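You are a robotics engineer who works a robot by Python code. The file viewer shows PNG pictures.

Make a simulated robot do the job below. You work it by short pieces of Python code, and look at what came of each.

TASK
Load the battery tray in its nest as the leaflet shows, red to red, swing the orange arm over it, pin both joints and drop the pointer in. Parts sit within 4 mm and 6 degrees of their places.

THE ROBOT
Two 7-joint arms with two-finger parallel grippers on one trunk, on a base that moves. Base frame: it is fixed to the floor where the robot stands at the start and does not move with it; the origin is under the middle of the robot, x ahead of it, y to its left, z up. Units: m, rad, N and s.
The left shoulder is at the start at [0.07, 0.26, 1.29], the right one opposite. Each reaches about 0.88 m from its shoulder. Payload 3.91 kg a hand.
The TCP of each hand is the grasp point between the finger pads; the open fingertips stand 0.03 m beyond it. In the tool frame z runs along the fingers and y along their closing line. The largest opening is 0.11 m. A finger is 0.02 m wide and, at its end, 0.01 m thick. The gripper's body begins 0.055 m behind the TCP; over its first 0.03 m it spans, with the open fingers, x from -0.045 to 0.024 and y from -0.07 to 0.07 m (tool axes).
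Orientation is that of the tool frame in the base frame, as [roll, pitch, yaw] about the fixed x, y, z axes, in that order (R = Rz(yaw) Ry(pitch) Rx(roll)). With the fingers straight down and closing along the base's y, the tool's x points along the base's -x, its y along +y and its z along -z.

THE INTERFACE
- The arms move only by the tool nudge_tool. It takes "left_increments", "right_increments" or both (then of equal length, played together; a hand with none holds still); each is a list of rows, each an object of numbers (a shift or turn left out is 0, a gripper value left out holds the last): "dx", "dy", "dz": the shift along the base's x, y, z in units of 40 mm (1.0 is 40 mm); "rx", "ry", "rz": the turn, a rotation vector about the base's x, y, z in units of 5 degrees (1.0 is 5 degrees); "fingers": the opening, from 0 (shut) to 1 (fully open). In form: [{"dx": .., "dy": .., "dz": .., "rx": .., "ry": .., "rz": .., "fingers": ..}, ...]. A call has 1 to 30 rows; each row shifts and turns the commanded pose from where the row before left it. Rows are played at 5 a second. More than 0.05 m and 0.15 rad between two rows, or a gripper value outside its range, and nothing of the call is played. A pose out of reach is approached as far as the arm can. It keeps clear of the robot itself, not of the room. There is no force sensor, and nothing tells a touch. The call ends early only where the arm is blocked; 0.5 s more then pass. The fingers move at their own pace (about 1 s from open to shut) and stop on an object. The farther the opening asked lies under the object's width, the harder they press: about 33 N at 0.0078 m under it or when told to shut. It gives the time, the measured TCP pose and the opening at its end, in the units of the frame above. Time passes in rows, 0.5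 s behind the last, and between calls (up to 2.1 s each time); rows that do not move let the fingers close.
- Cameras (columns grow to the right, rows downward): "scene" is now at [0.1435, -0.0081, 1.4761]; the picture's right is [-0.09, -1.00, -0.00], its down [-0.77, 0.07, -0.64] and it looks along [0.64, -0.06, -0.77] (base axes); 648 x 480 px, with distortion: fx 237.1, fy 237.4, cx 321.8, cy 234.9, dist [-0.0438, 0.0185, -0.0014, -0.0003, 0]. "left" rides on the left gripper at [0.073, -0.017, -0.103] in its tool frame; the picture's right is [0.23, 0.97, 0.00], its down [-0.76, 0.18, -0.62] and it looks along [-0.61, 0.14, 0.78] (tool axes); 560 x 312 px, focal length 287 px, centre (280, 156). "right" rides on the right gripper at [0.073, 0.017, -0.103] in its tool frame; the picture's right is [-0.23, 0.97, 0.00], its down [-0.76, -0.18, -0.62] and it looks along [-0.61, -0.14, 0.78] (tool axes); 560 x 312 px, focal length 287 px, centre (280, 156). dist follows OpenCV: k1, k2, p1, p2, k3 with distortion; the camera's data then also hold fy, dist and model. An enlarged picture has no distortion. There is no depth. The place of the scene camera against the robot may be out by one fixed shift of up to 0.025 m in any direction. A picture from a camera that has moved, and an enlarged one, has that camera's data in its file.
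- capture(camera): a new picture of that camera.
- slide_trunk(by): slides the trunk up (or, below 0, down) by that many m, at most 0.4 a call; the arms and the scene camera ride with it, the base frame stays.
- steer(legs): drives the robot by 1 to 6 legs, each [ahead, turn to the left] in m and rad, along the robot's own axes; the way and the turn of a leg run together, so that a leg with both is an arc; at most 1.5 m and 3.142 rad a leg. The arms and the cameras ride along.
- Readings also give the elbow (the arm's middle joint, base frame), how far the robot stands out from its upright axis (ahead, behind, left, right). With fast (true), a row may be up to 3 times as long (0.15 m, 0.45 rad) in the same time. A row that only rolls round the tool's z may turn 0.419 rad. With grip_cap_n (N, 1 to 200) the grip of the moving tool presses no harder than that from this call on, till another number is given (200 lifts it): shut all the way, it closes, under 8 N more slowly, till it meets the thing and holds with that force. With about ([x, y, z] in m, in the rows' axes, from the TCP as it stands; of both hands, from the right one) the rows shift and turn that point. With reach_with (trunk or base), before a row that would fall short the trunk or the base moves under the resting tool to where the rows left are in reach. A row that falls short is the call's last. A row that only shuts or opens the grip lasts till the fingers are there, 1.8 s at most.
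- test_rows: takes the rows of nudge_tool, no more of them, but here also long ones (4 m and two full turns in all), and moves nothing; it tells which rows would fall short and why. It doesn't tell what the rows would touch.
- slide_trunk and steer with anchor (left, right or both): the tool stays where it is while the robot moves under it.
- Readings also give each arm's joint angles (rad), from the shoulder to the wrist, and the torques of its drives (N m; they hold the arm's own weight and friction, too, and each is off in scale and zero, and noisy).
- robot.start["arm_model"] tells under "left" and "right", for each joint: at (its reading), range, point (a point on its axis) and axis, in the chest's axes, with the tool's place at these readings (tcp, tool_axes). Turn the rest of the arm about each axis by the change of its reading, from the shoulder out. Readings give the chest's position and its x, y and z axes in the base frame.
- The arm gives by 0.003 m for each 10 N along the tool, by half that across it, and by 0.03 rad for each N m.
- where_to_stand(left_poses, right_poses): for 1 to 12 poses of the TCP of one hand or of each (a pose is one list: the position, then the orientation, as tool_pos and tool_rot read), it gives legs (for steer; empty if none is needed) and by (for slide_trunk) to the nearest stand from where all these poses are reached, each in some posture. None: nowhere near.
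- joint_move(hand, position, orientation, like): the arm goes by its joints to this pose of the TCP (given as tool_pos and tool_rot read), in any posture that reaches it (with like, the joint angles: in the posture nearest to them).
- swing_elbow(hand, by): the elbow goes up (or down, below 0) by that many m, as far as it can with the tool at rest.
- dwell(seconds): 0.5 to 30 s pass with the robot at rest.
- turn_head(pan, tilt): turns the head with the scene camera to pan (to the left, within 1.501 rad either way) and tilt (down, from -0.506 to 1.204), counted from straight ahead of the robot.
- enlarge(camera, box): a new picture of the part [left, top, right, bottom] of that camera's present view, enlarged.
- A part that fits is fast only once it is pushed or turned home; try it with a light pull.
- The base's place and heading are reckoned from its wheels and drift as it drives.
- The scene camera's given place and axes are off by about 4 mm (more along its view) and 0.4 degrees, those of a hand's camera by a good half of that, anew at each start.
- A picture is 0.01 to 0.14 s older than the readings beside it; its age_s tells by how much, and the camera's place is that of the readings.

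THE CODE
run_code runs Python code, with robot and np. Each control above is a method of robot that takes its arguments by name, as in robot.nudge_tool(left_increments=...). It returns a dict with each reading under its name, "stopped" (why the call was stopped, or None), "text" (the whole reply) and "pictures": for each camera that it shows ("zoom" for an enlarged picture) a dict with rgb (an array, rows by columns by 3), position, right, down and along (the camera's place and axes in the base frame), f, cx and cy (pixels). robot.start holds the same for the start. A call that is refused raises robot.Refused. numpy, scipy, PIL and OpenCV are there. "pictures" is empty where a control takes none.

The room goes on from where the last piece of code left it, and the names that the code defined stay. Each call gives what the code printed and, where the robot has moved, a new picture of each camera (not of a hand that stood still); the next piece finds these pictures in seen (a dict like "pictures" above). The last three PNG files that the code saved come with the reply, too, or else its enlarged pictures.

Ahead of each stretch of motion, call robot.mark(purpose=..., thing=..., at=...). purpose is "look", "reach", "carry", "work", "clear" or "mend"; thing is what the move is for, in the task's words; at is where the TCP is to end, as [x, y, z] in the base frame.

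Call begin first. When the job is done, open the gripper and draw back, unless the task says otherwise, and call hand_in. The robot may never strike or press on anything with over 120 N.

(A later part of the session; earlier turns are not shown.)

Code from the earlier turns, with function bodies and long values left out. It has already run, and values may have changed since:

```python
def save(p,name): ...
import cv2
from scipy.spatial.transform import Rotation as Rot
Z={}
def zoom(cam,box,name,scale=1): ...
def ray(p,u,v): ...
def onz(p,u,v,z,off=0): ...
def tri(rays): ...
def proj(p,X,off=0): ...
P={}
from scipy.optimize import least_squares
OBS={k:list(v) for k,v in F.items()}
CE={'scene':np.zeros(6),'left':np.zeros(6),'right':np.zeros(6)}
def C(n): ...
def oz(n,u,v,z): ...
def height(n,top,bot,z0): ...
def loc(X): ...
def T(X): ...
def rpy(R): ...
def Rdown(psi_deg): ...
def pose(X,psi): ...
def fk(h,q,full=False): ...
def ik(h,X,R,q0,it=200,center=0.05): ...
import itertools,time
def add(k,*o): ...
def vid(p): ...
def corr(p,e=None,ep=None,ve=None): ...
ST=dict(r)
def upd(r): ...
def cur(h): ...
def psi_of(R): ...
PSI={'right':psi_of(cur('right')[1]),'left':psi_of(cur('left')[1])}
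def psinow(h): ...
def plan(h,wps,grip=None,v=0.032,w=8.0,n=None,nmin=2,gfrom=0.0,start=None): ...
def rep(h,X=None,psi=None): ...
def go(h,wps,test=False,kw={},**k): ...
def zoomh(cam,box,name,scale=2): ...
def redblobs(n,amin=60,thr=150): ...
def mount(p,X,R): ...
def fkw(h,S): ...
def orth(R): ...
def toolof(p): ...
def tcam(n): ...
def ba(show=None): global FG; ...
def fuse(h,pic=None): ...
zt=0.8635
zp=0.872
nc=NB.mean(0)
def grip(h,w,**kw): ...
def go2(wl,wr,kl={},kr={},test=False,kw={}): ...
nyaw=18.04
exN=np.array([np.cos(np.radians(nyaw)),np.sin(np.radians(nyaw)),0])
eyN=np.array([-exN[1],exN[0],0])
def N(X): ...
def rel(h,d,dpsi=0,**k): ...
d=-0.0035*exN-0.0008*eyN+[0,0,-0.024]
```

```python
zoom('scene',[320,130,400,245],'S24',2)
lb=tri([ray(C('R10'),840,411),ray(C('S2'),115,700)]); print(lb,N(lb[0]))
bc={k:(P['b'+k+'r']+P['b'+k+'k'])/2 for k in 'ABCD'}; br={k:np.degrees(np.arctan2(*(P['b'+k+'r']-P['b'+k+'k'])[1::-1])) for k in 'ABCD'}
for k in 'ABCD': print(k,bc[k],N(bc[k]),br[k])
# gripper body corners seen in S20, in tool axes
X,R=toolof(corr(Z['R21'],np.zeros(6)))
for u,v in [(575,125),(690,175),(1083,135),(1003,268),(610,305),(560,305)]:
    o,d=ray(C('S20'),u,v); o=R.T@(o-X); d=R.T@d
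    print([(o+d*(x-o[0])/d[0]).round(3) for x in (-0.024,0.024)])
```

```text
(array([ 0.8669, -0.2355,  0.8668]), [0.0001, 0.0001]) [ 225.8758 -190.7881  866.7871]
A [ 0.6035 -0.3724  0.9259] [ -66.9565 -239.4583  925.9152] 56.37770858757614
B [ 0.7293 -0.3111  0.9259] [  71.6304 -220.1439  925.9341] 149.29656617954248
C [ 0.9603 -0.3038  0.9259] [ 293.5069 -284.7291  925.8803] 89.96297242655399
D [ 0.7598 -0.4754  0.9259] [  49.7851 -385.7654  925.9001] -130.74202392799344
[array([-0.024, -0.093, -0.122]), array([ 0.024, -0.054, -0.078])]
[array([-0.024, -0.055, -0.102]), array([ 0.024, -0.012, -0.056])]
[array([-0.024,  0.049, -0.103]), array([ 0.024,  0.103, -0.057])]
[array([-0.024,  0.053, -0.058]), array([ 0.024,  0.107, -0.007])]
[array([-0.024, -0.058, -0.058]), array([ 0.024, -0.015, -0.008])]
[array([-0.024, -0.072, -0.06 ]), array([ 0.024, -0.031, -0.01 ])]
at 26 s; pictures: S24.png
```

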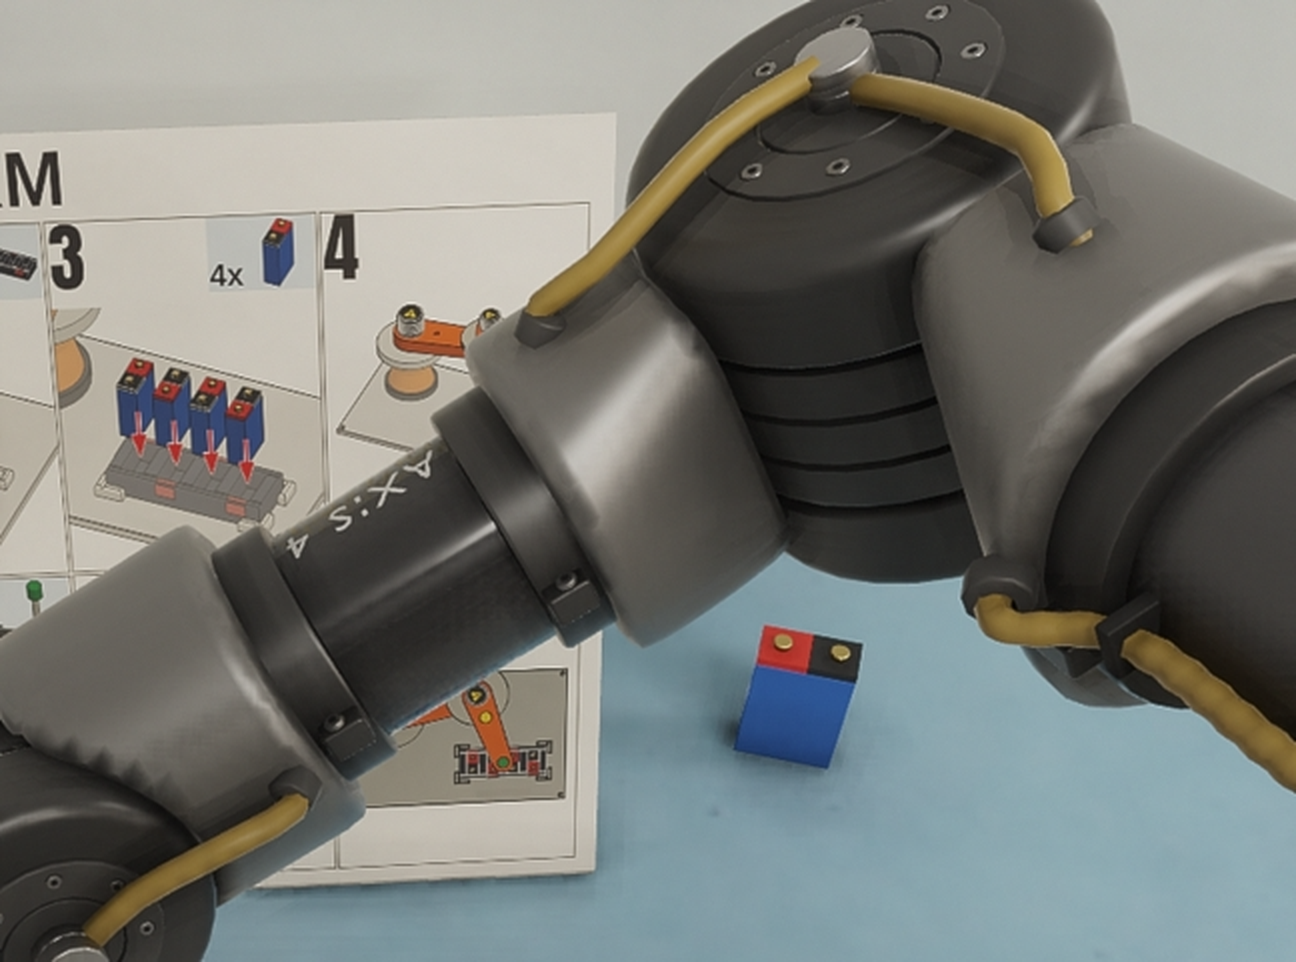

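```python
def W(x,y,z): return np.r_[(nc+exN*x/1000+eyN*y/1000)[:2],z]
robot.mark(purpose='clear',thing='battery tray',at=[float(nc[0]),float(nc[1]),0.96])
grip('right',0.070)
X0=cur('right')[0]
wp=[(np.r_[X0[:2],0.945],nyaw-270),(W(15,-60,0.99),-242),(W(150,-265,0.995),-200),(np.r_[bc['C'][:2],0.98],br['C']-270)]
go('right',wp,test=True)
robot.mark(purpose='reach',thing='battery',at=[float(bc['C'][0]),float(bc['C'][1]),0.9275])
r=go('right',wp); fuse('right')
zoomh('right',[130,0,430,170],'R30'); zoom('scene',[245,245,355,330],'S30',2)
```

```text
right at [ 0.589  -0.1253  0.9085] psi -251.73 tilt [0.09 0.03] grip 0.0703 q [1.363, 0.009, -2.011, 1.751, -1.171, -0.283, 1.92] tq [18.92, -1.05, 7.15, 1.39, 0.09, -0.1, -0.02] chest [0.2373, -0.2905, 1.3594] stopped None
18 every row is in reach
right at [ 0.9638 -0.3024  0.9798] psi -180.69 tilt [-0.17 -0.03] grip 0.0703 q [1.573, 0.489, -2.166, 1.049, -1.042, 0.286, -0.417] tq [24.41, 0.58, 5.49, -2.44, 0.08, -0.09, -0.03] chest [0.2387, -0.2885, 1.3656] stopped None
  err mm [ 3.5  1.4 -0.2] dpsi -0.65
  read [ 0.9638 -0.3024  0.9798] cam [ 0.9629 -0.3033  0.9783] fk [ 0.9634 -0.3029  0.9809] psi 179.31 179.41 179.36 tilt [-0.17 -0.03] [-0.1   0.09] [-0.09  0.  ]
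at 30 s; pictures: scene, right, R30.png, S30.png
```

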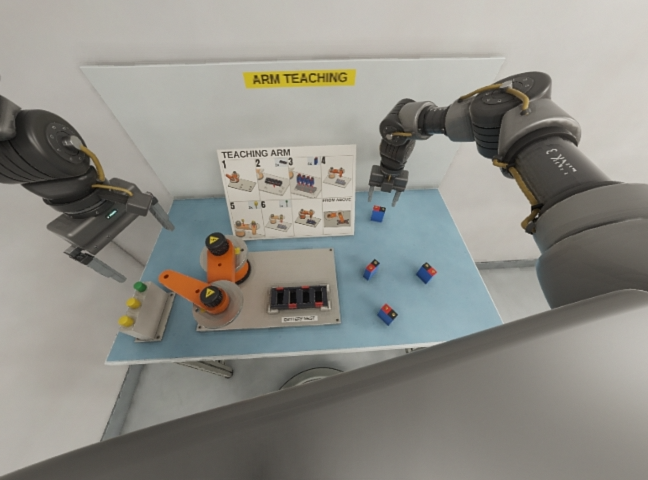

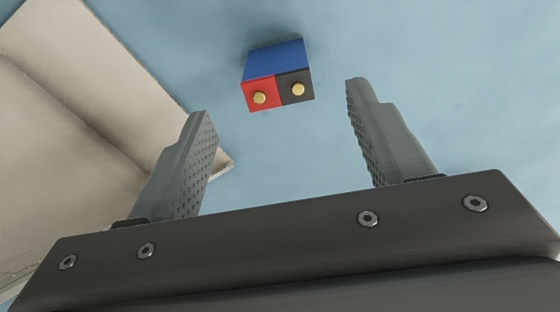

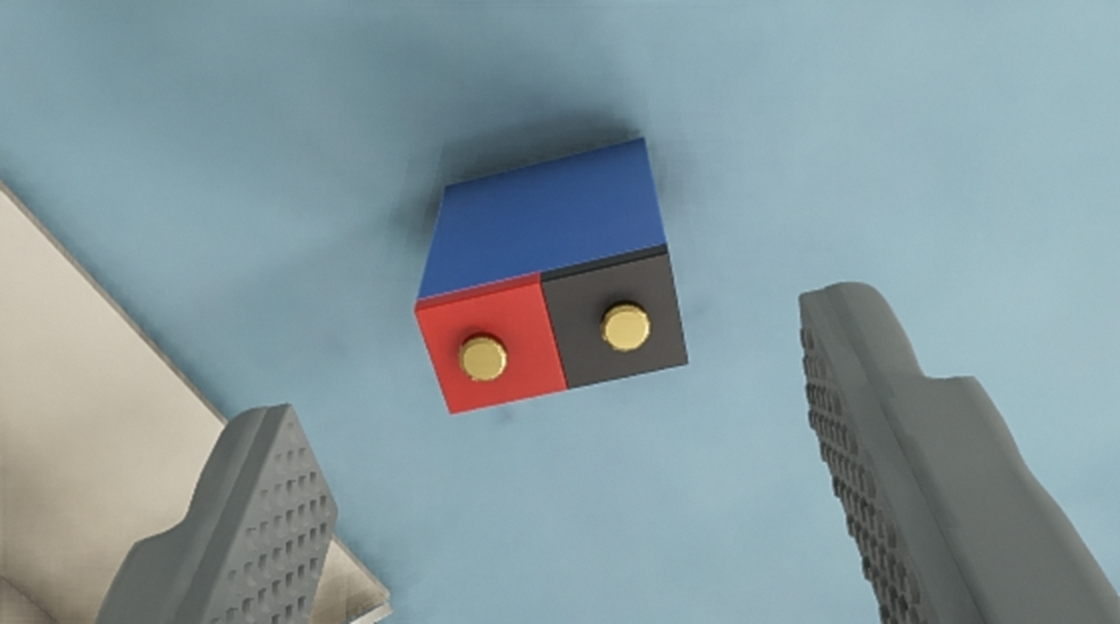

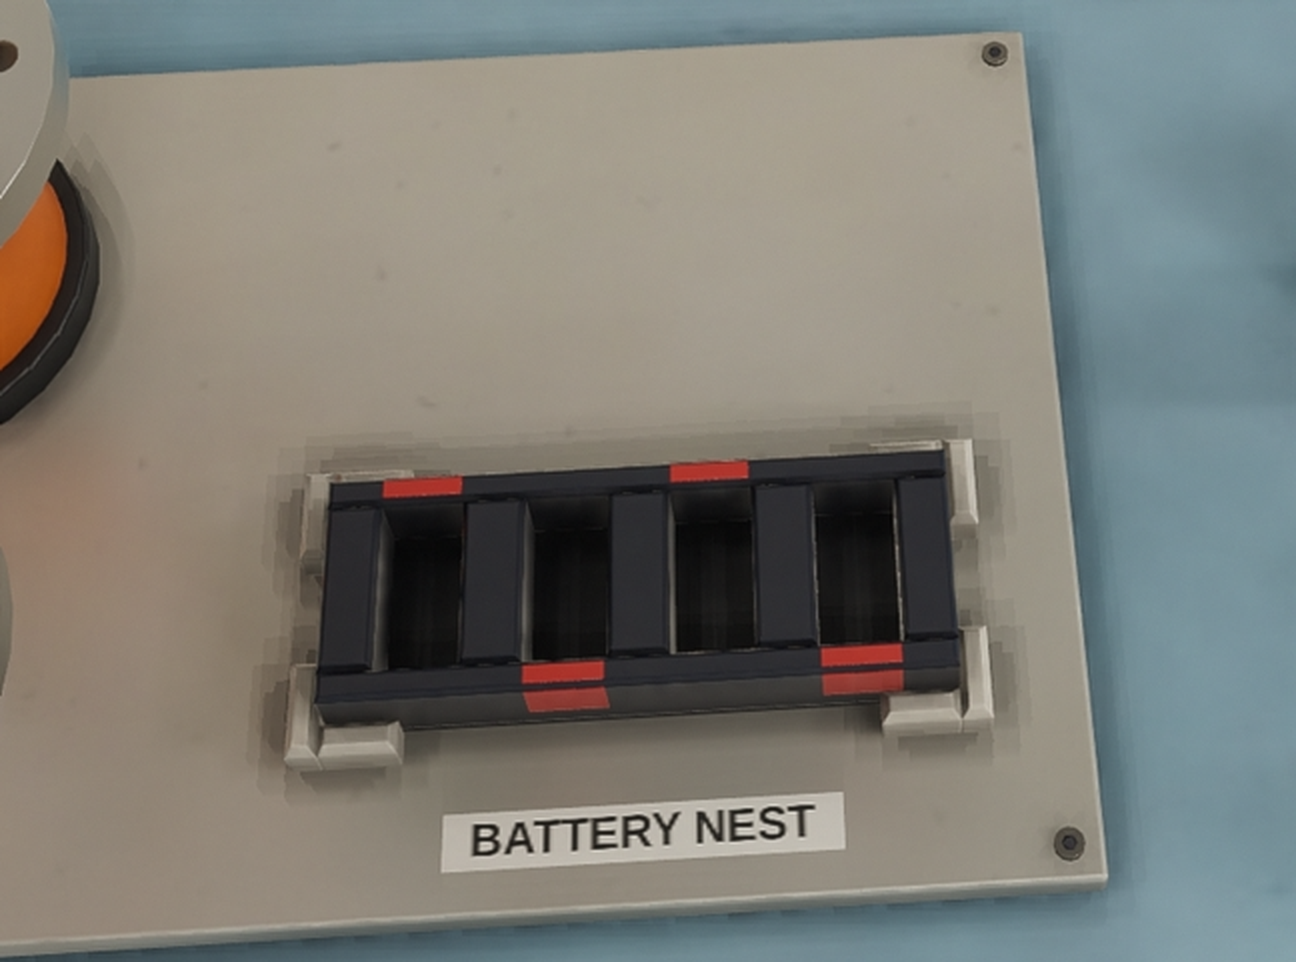

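```python
def goldblobs(n,amin=150):
    im=Z[n]['rgb']; hsv=cv2.cvtColor(im,cv2.COLOR_RGB2HSV).astype(int)
    m=((hsv[...,0]>=17)&(hsv[...,0]<=30)&(hsv[...,1]>80)&(hsv[...,2]>120)).astype(np.uint8)
    k,lab,st,ce=cv2.connectedComponentsWithStats(m)
    return [(round(float(ce[i][0])+.5,1),round(float(ce[i][1])+.5,1),int(st[i,4])) for i in range(1,k) if st[i,4]>amin]
print(goldblobs('R30'))
def TCm(n): return corr(tcam(n),CE[Z[n]['cam']],ve=np.zeros(6))
def pnp(n,pts,x0,free_size=False,tiltfree=False):
    """pts: (model xyz in tool-like axes, u, v); returns x,y,z,yaw(deg about tool z)"""
    p=TCm(n); M=np.array([a for a,u,v in pts],float); UV=np.array([(u,v) for a,u,v in pts],float)
    def f(x):
        R=Rot.from_euler('zxy',[x[3]]+(list(x[4:6]) if tiltfree else [0,0]),degrees=True).as_matrix()
        return np.concatenate([proj(p,x[:3]+R@m)-uv for m,uv in zip(M,UV)])
    s=least_squares(f,np.r_[x0,[0,0]] if tiltfree else x0); return s.x,np.abs(s.fun).max()
a,b,hh=0.010,0.021,0.060
pts=[((a,-b,0),415,310),((a,b,0),667,251),((-a,b,0),689,363),((-a,-b,0),451,414),((a,-b,hh),446,187),((a,b,hh),645,137)]
print(pnp('R30',pts,[0,0,0.05,0])); print(pnp('R30',pts,[0,0,0.05,0],tiltfree=True))
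print([oz('R30',u,v,0.9235) for m,u,v in pts[:4]],[oz('R30',u,v,zt) for m,u,v in pts[4:]])
rb=redblobs('S30',thr=175); print(rb)
for u,v,_ in rb: print(N(oz('S30',u,v,0.898)))
print(N(oz('S30',1069,843,0.8731)),N(P['FR']),N(oz('S30',994,53,0.8731)),N(P['BR']),N(oz('S30',441,872,zp)),N(P['lBL']))
```

```text
[(626.2, 328.3, 1589), (483.2, 358.9, 1370)]
(array([-0.0036, -0.0007,  0.0599, -0.3756]), np.float64(1.2295349844786188))
(array([-0.0035, -0.0007,  0.0599, -0.5095, -0.241 , -0.0288]), np.float64(0.6754855544502334))
[array([ 0.9714, -0.2828,  0.9235]), array([ 0.9713, -0.3233,  0.9235]), array([ 0.9518, -0.3234,  0.9235]), array([ 0.9521, -0.2827,  0.9235])] [array([ 0.9707, -0.2824,  0.8635]), array([ 0.9706, -0.3236,  0.8635])]
[(np.float64(859.0), np.float64(653.3), 70), (np.float64(881.9), np.float64(654.1), 202)]
[-24.3594 -54.5773 898.    ]
[-24.8876 -60.229  898.    ]
[ -66.1008 -104.1011  873.1   ] [ -66.0102 -104.0253  873.0972] [ 164.455  -103.8968  873.1   ] [ 164.5367 -103.8791  873.0607] [-63.8637  50.448  872.    ] [-63.7302  50.5592 871.9205]
at 30 s; pictures: none, as the robot has not moved
```

```python
LOG={'left':[],'right':[]}; CMD={}
_nt=robot.nudge_tool
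def nudge(**kw):
    r=_nt(**kw)
    for h in('left','right'):
        if h+'_increments' in kw:
            if h not in CMD: CMD[h]=cur(h)
            X,R=CMD[h]; X=X.copy()
            for row in kw[h+'_increments']:
                X+=0.04*np.array([row.get(k,0) for k in('dx','dy','dz')]); R=Rot.from_rotvec(np.radians(5)*np.array([row.get(k,0) for k in('rx','ry','rz')])).as_matrix()@R
            CMD[h]=(X,R); Rm=Rot.from_euler('xyz',r[h+'_tool_rot']).as_matrix()
            e=np.r_[(np.array(r[h+'_tool_pos'])-X)*1000,np.degrees(Rot.from_matrix(Rm@R.T).as_rotvec())]; LOG[h].append(e); print('  meas-cmd',h,e.round(2))
    return r
def go(h,wps,test=False,kw={},tail=[],**k):
    rows=plan(h,wps,**k)+tail
    if test: print(len(rows),robot.test_rows(**{h+'_increments':rows})['text']); return
    r=nudge(**{h+'_increments':rows},**kw); upd(r); PSI[h]=wps[-1][1]; rep(h,*wps[-1]); return r
def grip(h,w,**kw):
    r=nudge(**{h+'_increments':[{'fingers':w/0.11}]},**kw); upd(r); rep(h); return r
X,R=cur('right'); d=R@np.array([-0.0026,-0.0007,0]); d[2]=-0.053
r=go('right',[(X+d*[1,1,0.5],psinow('right')+0.4),(X+d,psinow('right')+0.4)],v=0.02); fuse('right')
zoomh('right',[130,0,430,220],'R31')
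```

```text
meas-cmd right [-0.56 -0.59  1.17 -0.09  0.11  0.07]
right at [ 0.9602 -0.3027  0.9272] psi -180.17 tilt [-0.11 -0.09] grip 0.0703 q [1.464, 0.447, -2.176, 0.946, -0.97, 0.279, -0.447] tq [24.27, 0.48, 5.06, -2.62, 0.08, -0.15, -0.03] chest [0.2387, -0.2889, 1.3656] stopped None
  err mm [-0.6 -0.6  1.2] dpsi 0.07
  read [ 0.9602 -0.3027  0.9272] cam [ 0.9601 -0.3032  0.9267] fk [ 0.9598 -0.303   0.9279] psi 179.83 179.91 179.87 tilt [-0.11 -0.09] [-0.1   0.01] [-0.09 -0.14]
at 32 s; pictures: scene, right, R31.png
```

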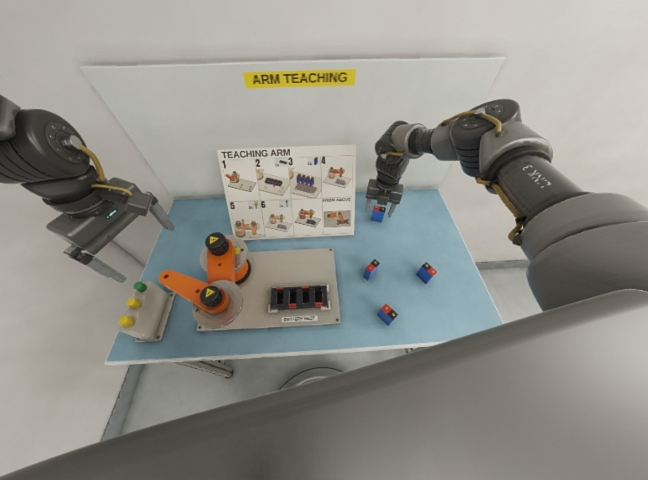

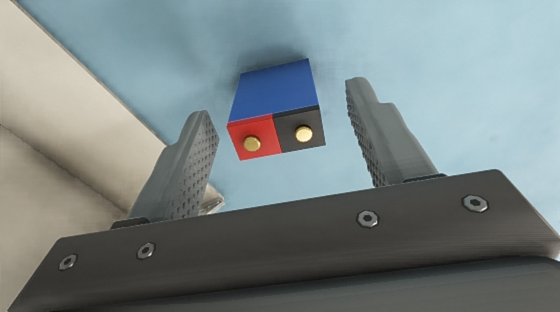

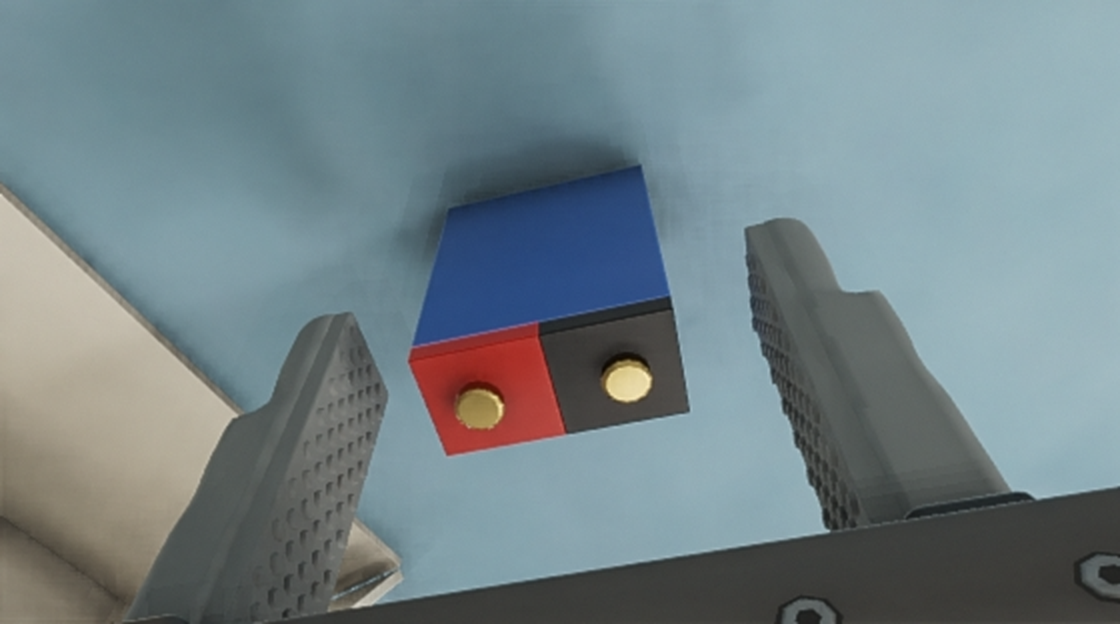

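```python
pts2=[((a,-b,0),409,361),((a,b,0),671,308),((-a,b,0),690,412),((-a,-b,0),447,457),((a,-b,hh),450,209),((a,b,hh),641,164)]
print(pnp('R31',pts2,[0,0,0.005,0]))
for i,k in enumerate(['c1','c2','c3','c4','c5','c6']): OBS['C'+k]=[('R30',*pts[i][1:]),('R31',*pts2[i][1:])]
add('Cc2',('S24',862,643));add('Cc1',('S24',765,626));add('Cc3',('S24',856,671));add('Cc4',('S24',759,658))
add('Cc2',('S10',345,195))
add('bCr',('R30',483,359),('R31',479,409));add('bCk',('R30',626,328),('R31',629,381))
ba(show=['Cc1','Cc2','Cc3','Cc4','Cc5','Cc6','bCr','bCk','FR','lBL','m2'])
print(pnp('R31',pts2,[0,0,0.005,0]))
rb=redblobs('S30',thr=140); print(rb)
```

```text
(array([-0.    , -0.0002,  0.0068,  0.1026]), np.float64(1.5866558090566514))
rms 0.48018032806630473 epoch [-0.0042  0.0004  0.0001  0.0066] fg [0.0096 0.0291 0.0003] fres [0.7 0.8 0.1 0.1 1.4 1.  1.1 0.3 0.7 0.  2.  1.  0.6 0.5 0.5 0.4 0.2 0.9 0.8]
scene [ 0.0085  0.0057 -0.0023  0.0071 -0.0031 -0.0023] [0.0014 0.0013 0.0017 0.0016 0.0015 0.0015]
scene0 [ 0.0105  0.0041 -0.0012  0.0075 -0.0035 -0.0029] [0.0015 0.0015 0.0017 0.0015 0.0018 0.0017]
left [-0.0007 -0.0002 -0.0033  0.0039  0.0046  0.0069] [0.0003 0.0006 0.0009 0.0016 0.0014 0.0013]
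right [ 0.0009 -0.0006  0.0008  0.001   0.      0.0006] [0.0003 0.0006 0.0009 0.0015 0.0015 0.0013]
FR [ 0.5616 -0.2434  0.8717] [0.0008 0.0007 0.0013] [0.1, 0.3, 1.0, 1.1, 1.2, 0.4]
lBL [ 0.5154 -0.0953  0.8705] [0.0009 0.0008 0.0013] [1.4, 0.5, 0.5, 0.3, 0.3]
bCr [ 0.9612 -0.2914  0.9245] [0.0007 0.0005 0.0011] [1.1, 0.4, 0.3, 0.8, 0.3]
bCk [ 0.9611 -0.3154  0.9246] [0.0007 0.0005 0.0011] [0.3, 0.6, 0.2, 1.0, 1.3]
m2 [ 0.9905 -0.4605  0.889 ] [0.0007 0.0006 0.0012] [0.4, 0.2, 0.2, 0.3]
Cc1 [ 0.9708 -0.2828  0.9218] [0.0007 0.0006 0.0013] [0.0, 0.5, 0.8]
Cc2 [ 0.9708 -0.324   0.9221] [0.0006 0.0005 0.0012] [0.8, 0.7, 0.4, 2.2]
Cc3 [ 0.9524 -0.3239  0.9241] [0.0007 0.0005 0.0013] [1.1, 1.1, 2.2]
Cc4 [ 0.9514 -0.2828  0.9223] [0.0007 0.0006 0.0013] [0.5, 0.9, 0.8]
Cc5 [ 0.9682 -0.2814  0.8552] [0.0019 0.0012 0.0054] [0.7, 0.7]
Cc6 [ 0.9681 -0.3243  0.8547] [0.0021 0.0006 0.006 ] [0.4, 0.4]
(array([ 0.0002, -0.0002,  0.0065,  0.0414]), np.float64(1.6875400426079068))
[(np.float64(709.3), np.float64(471.6), 1124), (np.float64(422.9), np.float64(487.3), 1112), (np.float64(861.8), np.float64(655.2), 1295), (np.float64(563.2), np.float64(672.3), 1282), (np.float64(861.2), np.float64(679.9), 903), (np.float64(567.2), np.float64(695.1), 523)]
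at 32 s; pictures: none, as the robot has not moved
```

```python
add('FR',('S30',1069,843));add('BR',('S30',994,53));add('lBL',('S30',441,872));add('lTL',('S30',443,815));add('lTR',('S30',843,792));add('lBR',('S30',845,848))
for k in ('Cc3','Cc5','Cc6'): OBS.pop(k)
ba(show=['FR','lBL','m2'])
zp=0.8707; zt=0.862; ztop=zp+0.027
MK=np.array([oz('S30',u,v,ztop) for u,v in [(422.9,487.3),(563.2,672.3),(709.3,471.6),(861.8,655.2)]]); print([N(m) for m in MK])
dv=MK[0]+MK[1]-MK[2]-MK[3]; syaw=np.degrees(np.arctan2(dv[1],dv[0]))-90; pitch=np.linalg.norm(dv)/4; tcn=MK.mean(0); print(syaw,pitch,N(tcn))
SL=[tcn+dv/4*k for k in (1.5,0.5,-0.5,-1.5)]
robot.mark(purpose='reach',thing='battery',at=[float(bc['C'][0]),float(bc['C'][1]),0.927])
grip('right',0)
X0=cur('right')[0]
wp=[(np.r_[X0[:2],0.96],psinow('right')),(W(190,-268,1.02),-195),(W(20,-20,1.015),-244),(np.r_[SL[0][:2],0.972],syaw-270)]
go('right',wp,test=True)
robot.mark(purpose='carry',thing='battery',at=[float(SL[0][0]),float(SL[0][1]),0.939])
r=go('right',wp); fuse('right')
zoomh('right',[130,0,430,220],'R32'); zoom('scene',[245,245,355,330],'S32',2)
```

```text
rms 0.4473006820059354 epoch [-0.0063  0.0011  0.0001  0.0068] fg [0.0096 0.0299 0.0004] fres [0.6 0.8 0.2 0.4 1.2 1.  1.2 0.3 0.6 0.2 1.8 0.8 0.7 0.4 0.6 0.3 0.3 0.9 0.8]
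scene [ 0.0082  0.0066 -0.0032  0.006  -0.0039 -0.003 ] [0.0013 0.0012 0.0015 0.0016 0.0015 0.0014]
scene0 [ 0.0104  0.0045 -0.0015  0.0068 -0.0037 -0.0035] [0.0015 0.0014 0.0016 0.0015 0.0018 0.0017]
left [-0.0008 -0.0006 -0.0028  0.0046  0.0051  0.0066] [0.0003 0.0005 0.0009 0.0016 0.0014 0.0013]
right [ 0.0008 -0.0009  0.0012  0.0018  0.0005 -0.0001] [0.0003 0.0005 0.0009 0.0015 0.0015 0.0013]
FR [ 0.5603 -0.2434  0.8694] [0.0007 0.0007 0.0012] [0.1, 0.3, 0.9, 1.1, 1.2, 0.5, 0.2]
lBL [ 0.5139 -0.0947  0.8682] [0.0008 0.0007 0.0012] [1.4, 0.5, 0.5, 0.2, 0.2, 0.2]
m2 [ 0.9902 -0.4604  0.8871] [0.0007 0.0006 0.0011] [0.5, 0.1, 0.1, 0.3]
[array([ 22.485 ,  56.8775, 897.7   ]), array([-28.0992,  19.8326, 897.7   ]), array([ 22.7519, -16.9395, 897.7   ]), array([-27.8282, -54.0716, 897.7   ])]
18.248600690008658 0.0369305478658016 [ -2.6726   1.4248 897.7   ]
  meas-cmd right [-0.16 -0.39  1.07 -0.09  0.11  0.07]
right at [ 0.9606 -0.3025  0.9271] psi -180.17 tilt [-0.11 -0.09] grip 0.0418 q [1.463, 0.445, -2.176, 0.941, -0.969, 0.283, -0.449] tq [24.08, 0.85, 4.9, -2.55, 0.09, -0.13, 0.0] chest [0.2385, -0.2888, 1.3656] stopped None
20 every row is in reach
  meas-cmd right [-0.16 -0.22  3.37 -0.07  0.41  0.14]
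right at [ 0.5727 -0.0707  0.9743] psi -251.68 tilt [-0.29 -0.16] grip 0.0415 q [1.485, -0.127, -1.96, 1.689, -1.206, -0.122, 1.995] tq [19.85, -1.43, 7.88, -0.2, -0.11, 0.05, -0.02] chest [0.2386, -0.2885, 1.3702] stopped None
  err mm [-0.   0.2  2.3] dpsi 0.07
  read [ 0.5727 -0.0707  0.9743] cam [ 0.5718 -0.0709  0.9717] fk [ 0.5719 -0.0712  0.9733] psi 108.32 108.29 108.33 tilt [-0.29 -0.16] [-0.13 -0.13] [-0.2  -0.32]
at 38 s; pictures: scene, right, R32.png, S32.png
```

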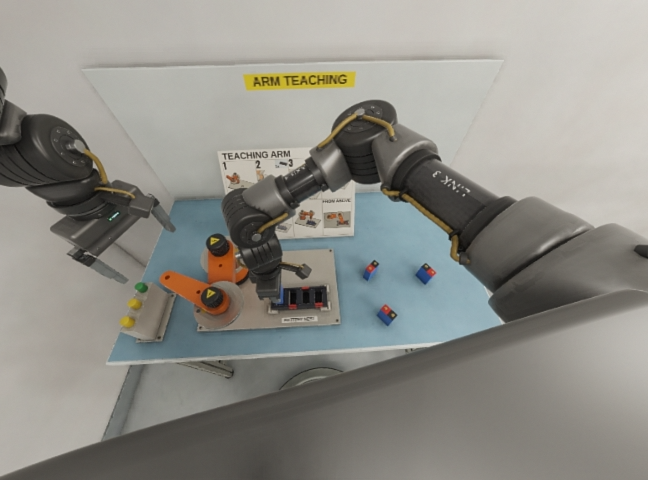

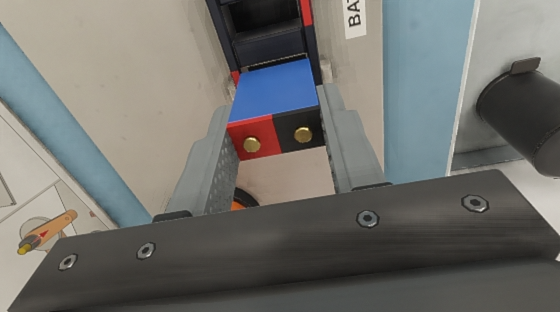

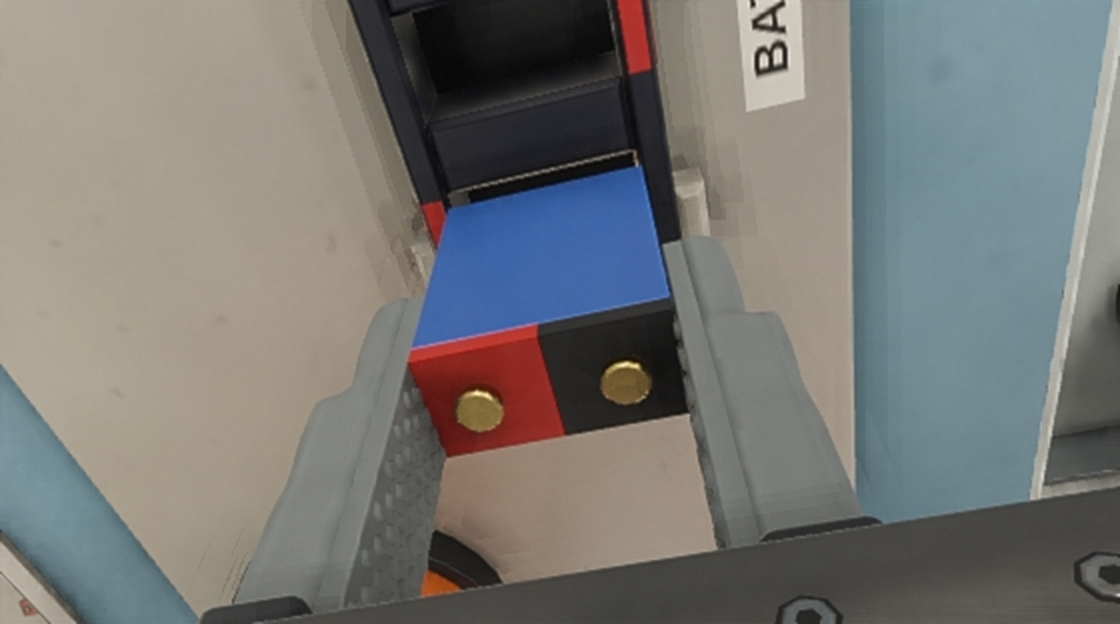

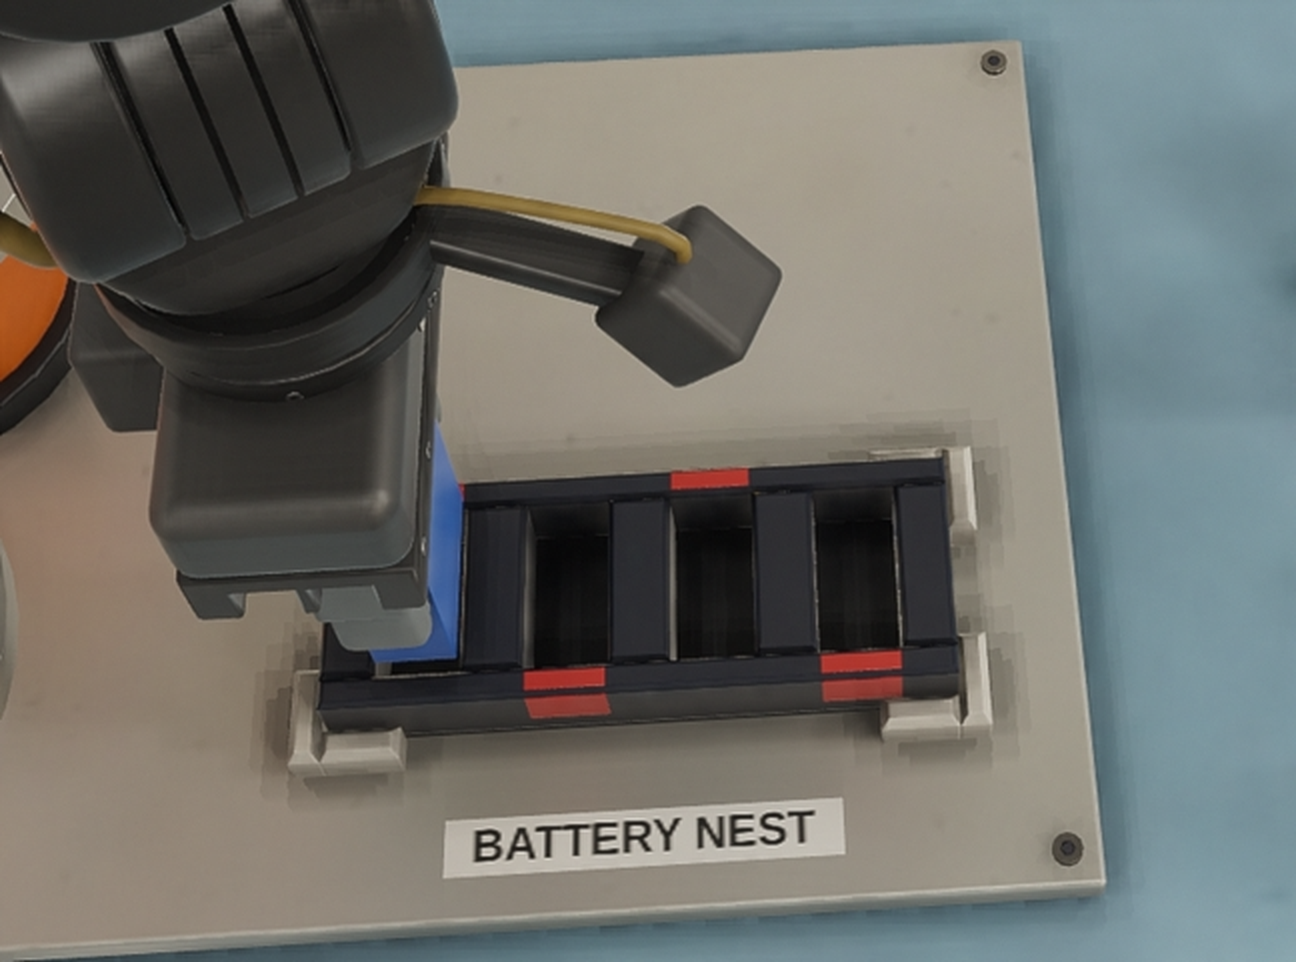

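```python
add('lTL',('R32',747,111),('S32',445,822));add('lBL',('R32',805,98),('S32',443,878),('R24',942,430));add('FR',('S32',1067,849));add('BR',('S32',993,62));add('lTR',('S32',843,797));add('lBR',('S32',845,853))
add('n2i',('S32',525,673),('S30',523,665),('R32',629,74));add('n2o',('S32',524,689),('S30',523,683),('R32',652,69))
add('n1o',('S30',461,477),('R32',421,206));add('n1i',('S30',462,493),('R32',442,202))
add('hb',('S32',457,657),('R32',641,166))
import inspect
_ls=least_squares
def least_squares(f,x0,**k):
    if 'max_nfev' in k: k.update(max_nfev=25,method='trf',x_scale='jac',tr_solver='exact')
    return _ls(f,x0,**k)
t0=time.time();ba(show=['FR','lBL','n2i','n2o','n1i','n1o','hb','bBr','m2']);print(time.time()-t0)
for k in ['n2i','n2o','n1i','n1o','hb','lBL']: print(k,N(P[k]))
zb=P['hb'][2]
print(N(oz('R32',449,210,zb)),N(oz('R32',641,166,zb)),N(oz('S32',377,661,zb)))
ztop=np.mean([P[k][2] for k in['n2i','n2o','n1i','n1o']])
MK=np.array([oz('S30',u,v,ztop) for u,v in [(422.9,487.3),(563.2,672.3),(709.3,471.6),(861.8,655.2)]]); 
dv=MK[0]+MK[1]-MK[2]-MK[3]; syaw=np.degrees(np.arctan2(dv[1],dv[0]))-90; pitch=np.linalg.norm(dv)/4; tcn=MK.mean(0); print(syaw,pitch,N(tcn))
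SL=[tcn+dv/4*k for k in (1.5,0.5,-0.5,-1.5)]; print([N(s) for s in SL])
print('tool',N(toolof(corr(Z['R32'],np.zeros(6)))[0]))
print(pnp('R32',[((a,-b,0),409,362),((a,b,0),670,309),((-a,b,0),688,413),((-a,-b,0),447,458),((a,-b,hh),449,210),((a,b,hh),641,166)],[0,0,0.005,0],tiltfree=True))
```

```text
rms 0.4360219390518082 epoch [-0.0067  0.001   0.0001  0.0071] fg [0.0096 0.0299 0.0004] fres [0.5 0.8 0.2 0.4 1.1 1.  1.2 0.3 0.6 0.2 1.8 0.8 0.8 0.4 0.7 0.3 0.3 1.  0.7]
scene [ 0.0082  0.0068 -0.0034  0.0059 -0.0039 -0.0034] [0.0012 0.0012 0.0013 0.0016 0.0015 0.0013]
scene0 [ 0.0104  0.0045 -0.0016  0.0069 -0.0037 -0.0038] [0.0015 0.0014 0.0016 0.0015 0.0018 0.0016]
left [-0.0008 -0.0006 -0.0029  0.0047  0.0051  0.0063] [0.0003 0.0005 0.0009 0.0016 0.0014 0.0013]
right [ 0.0008 -0.0009  0.0012  0.0018  0.0005 -0.0004] [0.0003 0.0005 0.0008 0.0014 0.0015 0.0012]
FR [ 0.56   -0.2435  0.8692] [0.0006 0.0005 0.0011] [0.1, 0.3, 0.9, 1.2, 1.3, 0.4, 0.2, 0.3]
lBL [ 0.5135 -0.0949  0.868 ] [0.0006 0.0006 0.0011] [1.5, 0.5, 0.4, 0.1, 0.1, 0.1, 0.3, 0.2, 0.3]
bBr [ 0.718  -0.3051  0.9223] [0.0005 0.0005 0.001 ] [0.7, 1.0, 0.5, 0.5, 0.8]
m2 [ 0.9901 -0.4605  0.887 ] [0.0007 0.0006 0.001 ] [0.5, 0.1, 0.1, 0.3]
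n2i [ 0.5595 -0.1033  0.8957] [0.0006 0.0006 0.0015] [0.8, 0.4, 0.6]
n2o [ 0.5551 -0.1049  0.8967] [0.0006 0.0006 0.0015] [0.4, 0.8, 0.4]
n1o [ 0.6025 -0.071   0.8952] [0.0008 0.0009 0.0022] [0.2, 0.2]
n1i [ 0.5974 -0.0735  0.8979] [0.0007 0.0009 0.0021] [0.1, 0.1]
hb [ 0.5556 -0.0884  0.9064] [0.0006 0.0007 0.0015] [0.1, 0.1]
13.587888479232788
n2i [-25.5146  30.0555 895.6632]
n2o [-30.1962  29.9109 896.7228]
n1i [ 19.802   46.6735 897.9186]
n1o [ 25.3976  47.5103 895.1502]
hb [-24.5652  45.4915 906.3793]
lBL [-66.6523  52.2827 868.0134]
[ 16.9257  45.6484 906.3793] [-24.5563  45.5095 906.3793] [-24.5165  65.1164 906.3793]
18.278737157438172 0.03700847829231641 [ -2.5742   1.5006 896.3637]
[array([ -2.8055,  57.0129, 896.3637]), array([ -2.6513,  20.0047, 896.3637]), array([ -2.4971, -17.0034, 896.3637]), array([ -2.3429, -54.0116, 896.3637])]
tool [ -3.565   56.5965 971.8221]
(array([-0.0002, -0.0005,  0.0076, -0.1575, -0.3294,  0.2598]), np.float64(1.141760105988908))
at 38 s; pictures: none, as the robot has not moved
```

```python
zp=0.868; zt=0.8585
def relp(h,ds,dpsi=0,**k):
    X,R=cur(h); p=psinow(h); rows=plan(h,[(X+np.array(d),p+dpsi) for d in ds],start=(X,p),**{a:b for a,b in k.items() if a not in('kw','tail')})+k.get('tail',[])
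    r=nudge(**{h+'_increments':rows},**k.get('kw',{})); upd(r); PSI[h]=p+dpsi; rep(h,X+ds[-1],p+dpsi); return r
d=0.001*exN+0.0017*eyN
r=relp('right',[d+[0,0,-0.005],d+[0,0,-0.016]],n=4); fuse('right')
zoomh('right',[130,0,430,220],'R33'); zoom('scene',[245,245,355,330],'S33',2)
```

```text
meas-cmd right [-0.79  0.35  2.07 -0.18  0.37  0.14]
right at [ 0.5725 -0.0682  0.957 ] psi -251.68 tilt [-0.25 -0.26] grip 0.0415 q [1.454, -0.136, -1.981, 1.646, -1.187, -0.14, 1.963] tq [19.45, -1.85, 7.48, 0.22, 0.15, -0.13, -0.06] chest [0.2384, -0.2884, 1.3702] stopped None
  err mm [-0.2  0.7 -0. ] dpsi 0.01
  read [ 0.5725 -0.0682  0.957 ] cam [ 0.5733 -0.0696  0.9566] fk [ 0.5723 -0.0682  0.9572] psi 108.32 108.25 108.38 tilt [-0.25 -0.26] [-0.05 -0.24] [-0.13 -0.23]
at 39 s; pictures: scene, right, R33.png, S33.png
```

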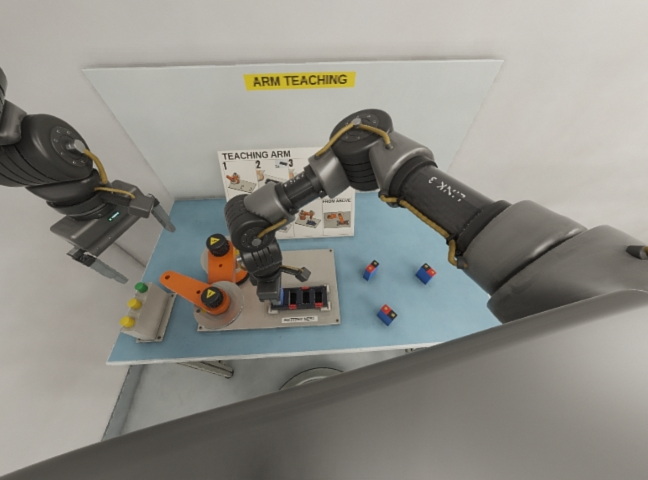

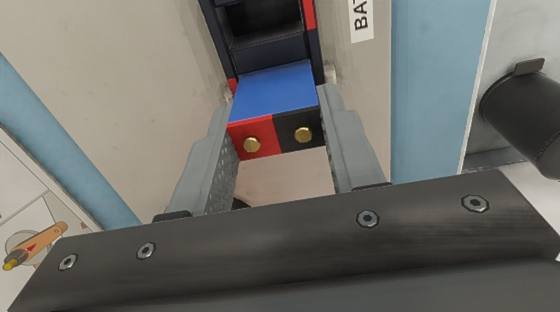

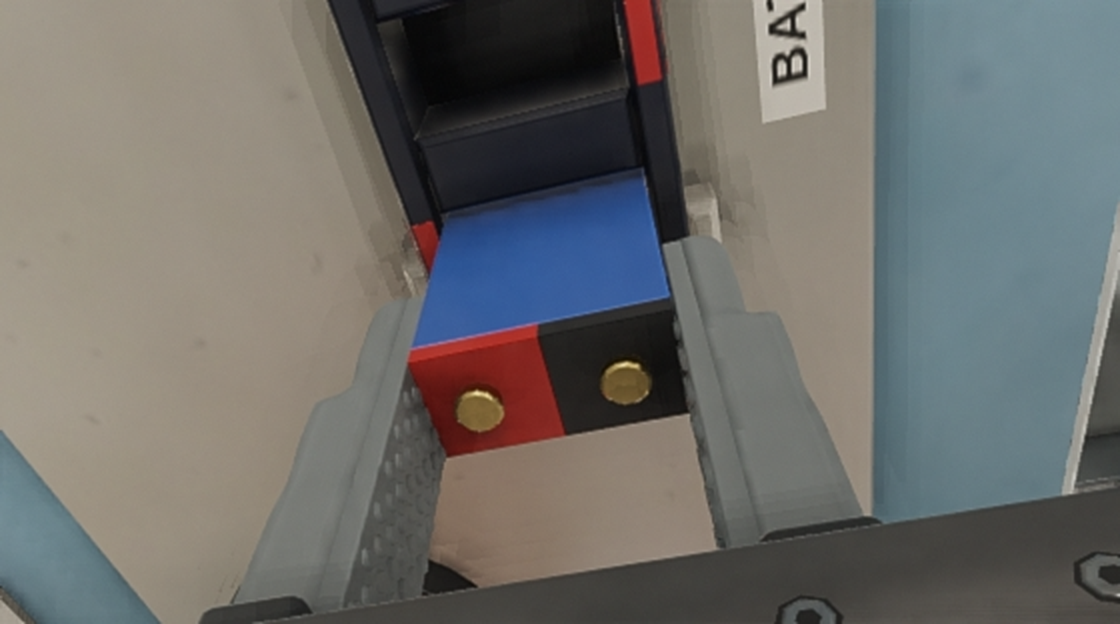

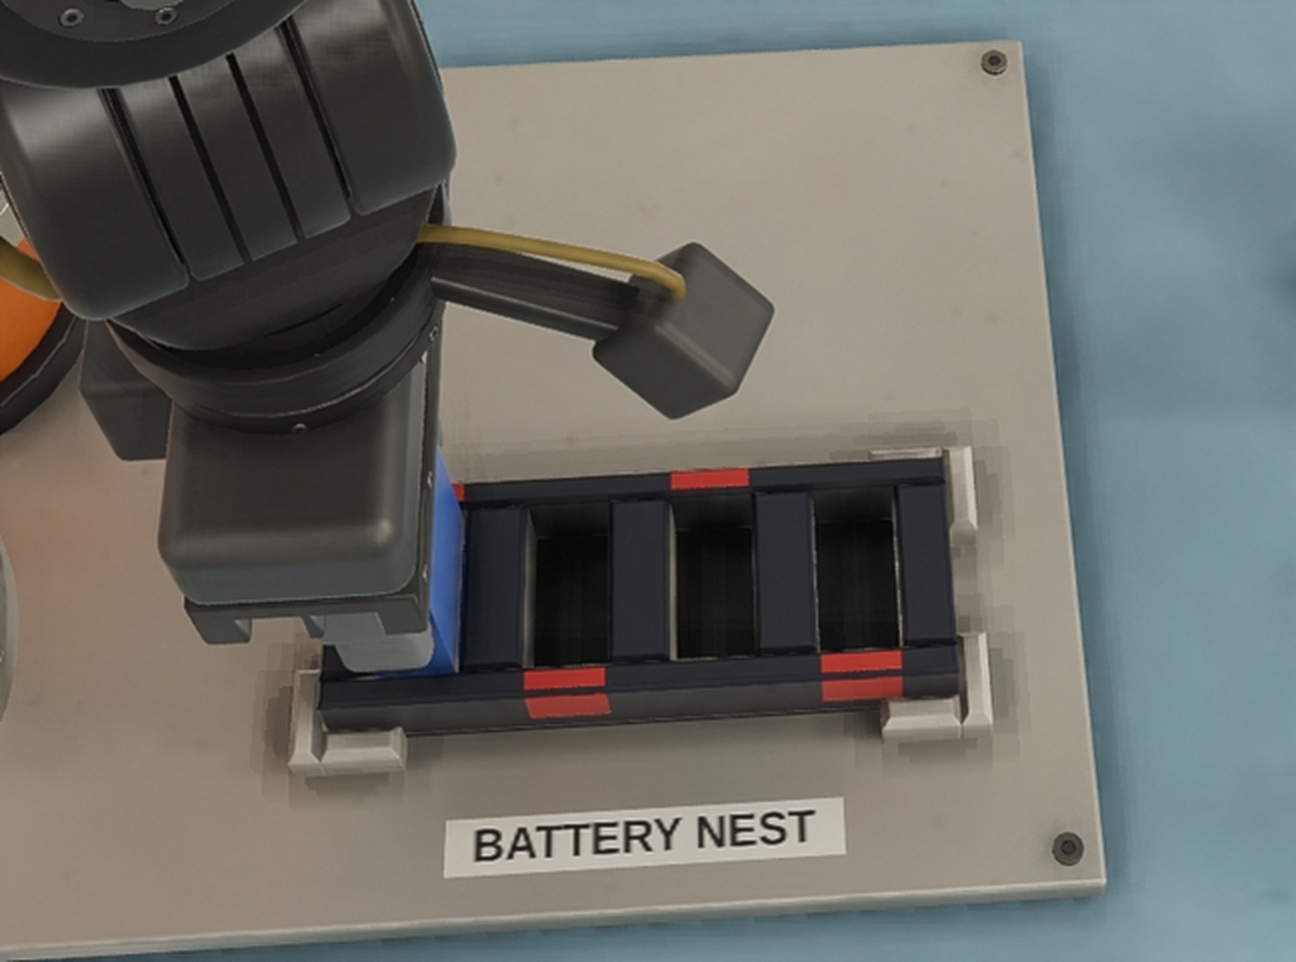

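```python
def force(h,tq0,tq=None,q=None):
    q=ST[h+'_joint angles'] if q is None else q; x,Rt,pts,axs=fk(h,q,True); J=np.cross(axs,x-pts)
    dt=np.array(ST[h+'_joint torques'] if tq is None else tq)-np.array(tq0); A=np.array(ST['chest axes']).T
    return (A@np.linalg.lstsq(J,-dt,rcond=None)[0]).round(1)
tq0=ST['right_joint torques']
r=relp('right',[[0,0,-0.018]],n=4); fuse('right'); print('force on hand',force('right',tq0))
zoomh('right',[130,0,430,220],'R34')
```

```text
meas-cmd right [-1.39 -1.15  4.17  0.11  0.04  0.14]
right at [ 0.5719 -0.0697  0.9411] psi -251.68 tilt [0.09 0.03] grip 0.0415 q [1.421, -0.14, -2.0, 1.613, -1.169, -0.164, 1.937] tq [17.47, -1.12, 6.13, 0.58, 0.07, 0.15, -0.02] chest [0.238, -0.2895, 1.37] stopped None
  err mm [-1.  -0.8  2.3] dpsi 0.00
  read [ 0.5719 -0.0697  0.9411] cam [ 0.5723 -0.0695  0.9411] fk [ 0.572  -0.0688  0.9411] psi 108.32 108.35 108.36 tilt [0.09 0.03] [ 0.11 -0.1 ] [ 0.01 -0.03]
force on hand [0.3 1.8 4.3]
at 40 s; pictures: scene, right, R34.png
```

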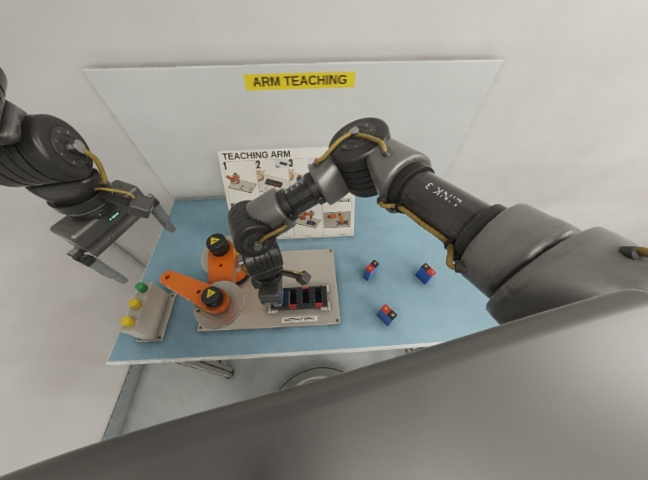

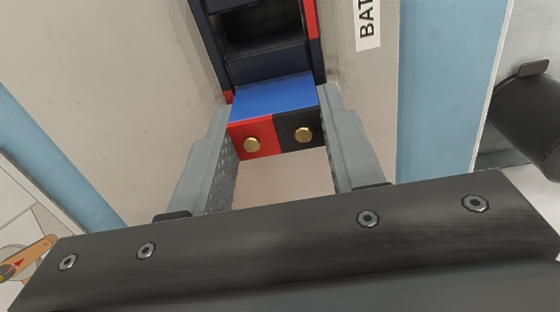

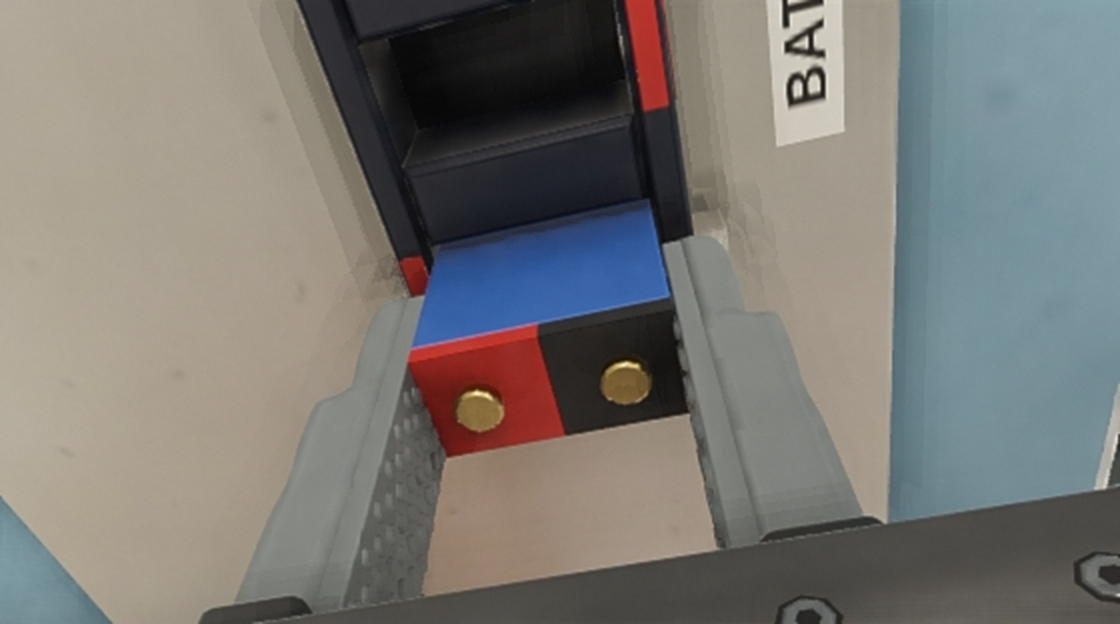

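```python
bc={k:(P['b'+k+'r']+P['b'+k+'k'])/2 for k in 'ABCD'}; br={k:np.degrees(np.arctan2(*(P['b'+k+'r']-P['b'+k+'k'])[1::-1])) for k in 'ABCD'}
def cmdstart(h):
    # commanded pose, corrected by the mean free-air offset of the readings
    X,R=CMD[h]; e=OFF[h]; R2=Rot.from_rotvec(np.radians(e[3:])).as_matrix()@R
    ST[h+'_tool_pos']=list(X+e[:3]/1000); ST[h+'_tool_rot']=list(rpy(R2))
OFF={'right':np.array([-0.5,-0.4,1.6,-0.1,0.25,0.1])}
robot.mark(purpose='clear',thing='battery',at=[float(SL[0][0]),float(SL[0][1]),0.99])
grip('right',0.066); cmdstart('right')
X0=cur('right')[0]; tg=bc['D']
wp=[(np.r_[X0[:2],0.975],psinow('right')),(np.r_[X0[:2]*0.85+tg[:2]*0.15,1.005],-248),(np.r_[X0[:2]*0.15+tg[:2]*0.85,1.0],-225),(np.r_[tg[:2],0.975],br['D']-90)]
robot.mark(purpose='reach',thing='battery',at=[float(tg[0]),float(tg[1]),0.927])
r=go('right',wp); fuse('right')
zoomh('right',[130,0,430,220],'R40'); zoom('scene',[245,245,355,330],'S40',2); print(goldblobs('R40'))
```

```text
meas-cmd right [-1.29 -1.15  2.37 -0.09  0.1   0.2 ]
right at [ 0.572  -0.0697  0.9393] psi -251.62 tilt [ 0.02 -0.17] grip 0.0657 q [1.417, -0.14, -2.004, 1.613, -1.168, -0.168, 1.937] tq [18.79, -1.18, 7.05, 0.65, 0.04, -0.11, -0.02] chest [0.2387, -0.2897, 1.3695] stopped None
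  meas-cmd right [-1.32  0.48  0.7  -0.25  0.26  0.07]
right at [ 0.7589 -0.4756  0.9741] psi -220.51 tilt [-0.1  -0.03] grip 0.0657 q [1.627, 1.122, -2.175, 2.129, -1.077, -0.26, 0.574] tq [13.78, -1.36, 6.22, 1.2, -0.11, -0.13, -0.02] chest [0.238, -0.2888, 1.3611] stopped None
  err mm [-0.8  0.9 -0.9] dpsi -0.03
  read [ 0.7589 -0.4756  0.9741] cam [ 0.7575 -0.4757  0.9747] fk [ 0.7578 -0.4753  0.9748] psi 139.49 139.51 139.58 tilt [-0.1  -0.03] [-0.    0.16] [-0.04 -0.06]
[(607.0, 246.0, 878), (492.7, 271.3, 964)]
at 45 s; pictures: scene, right, R40.png, S40.png
```

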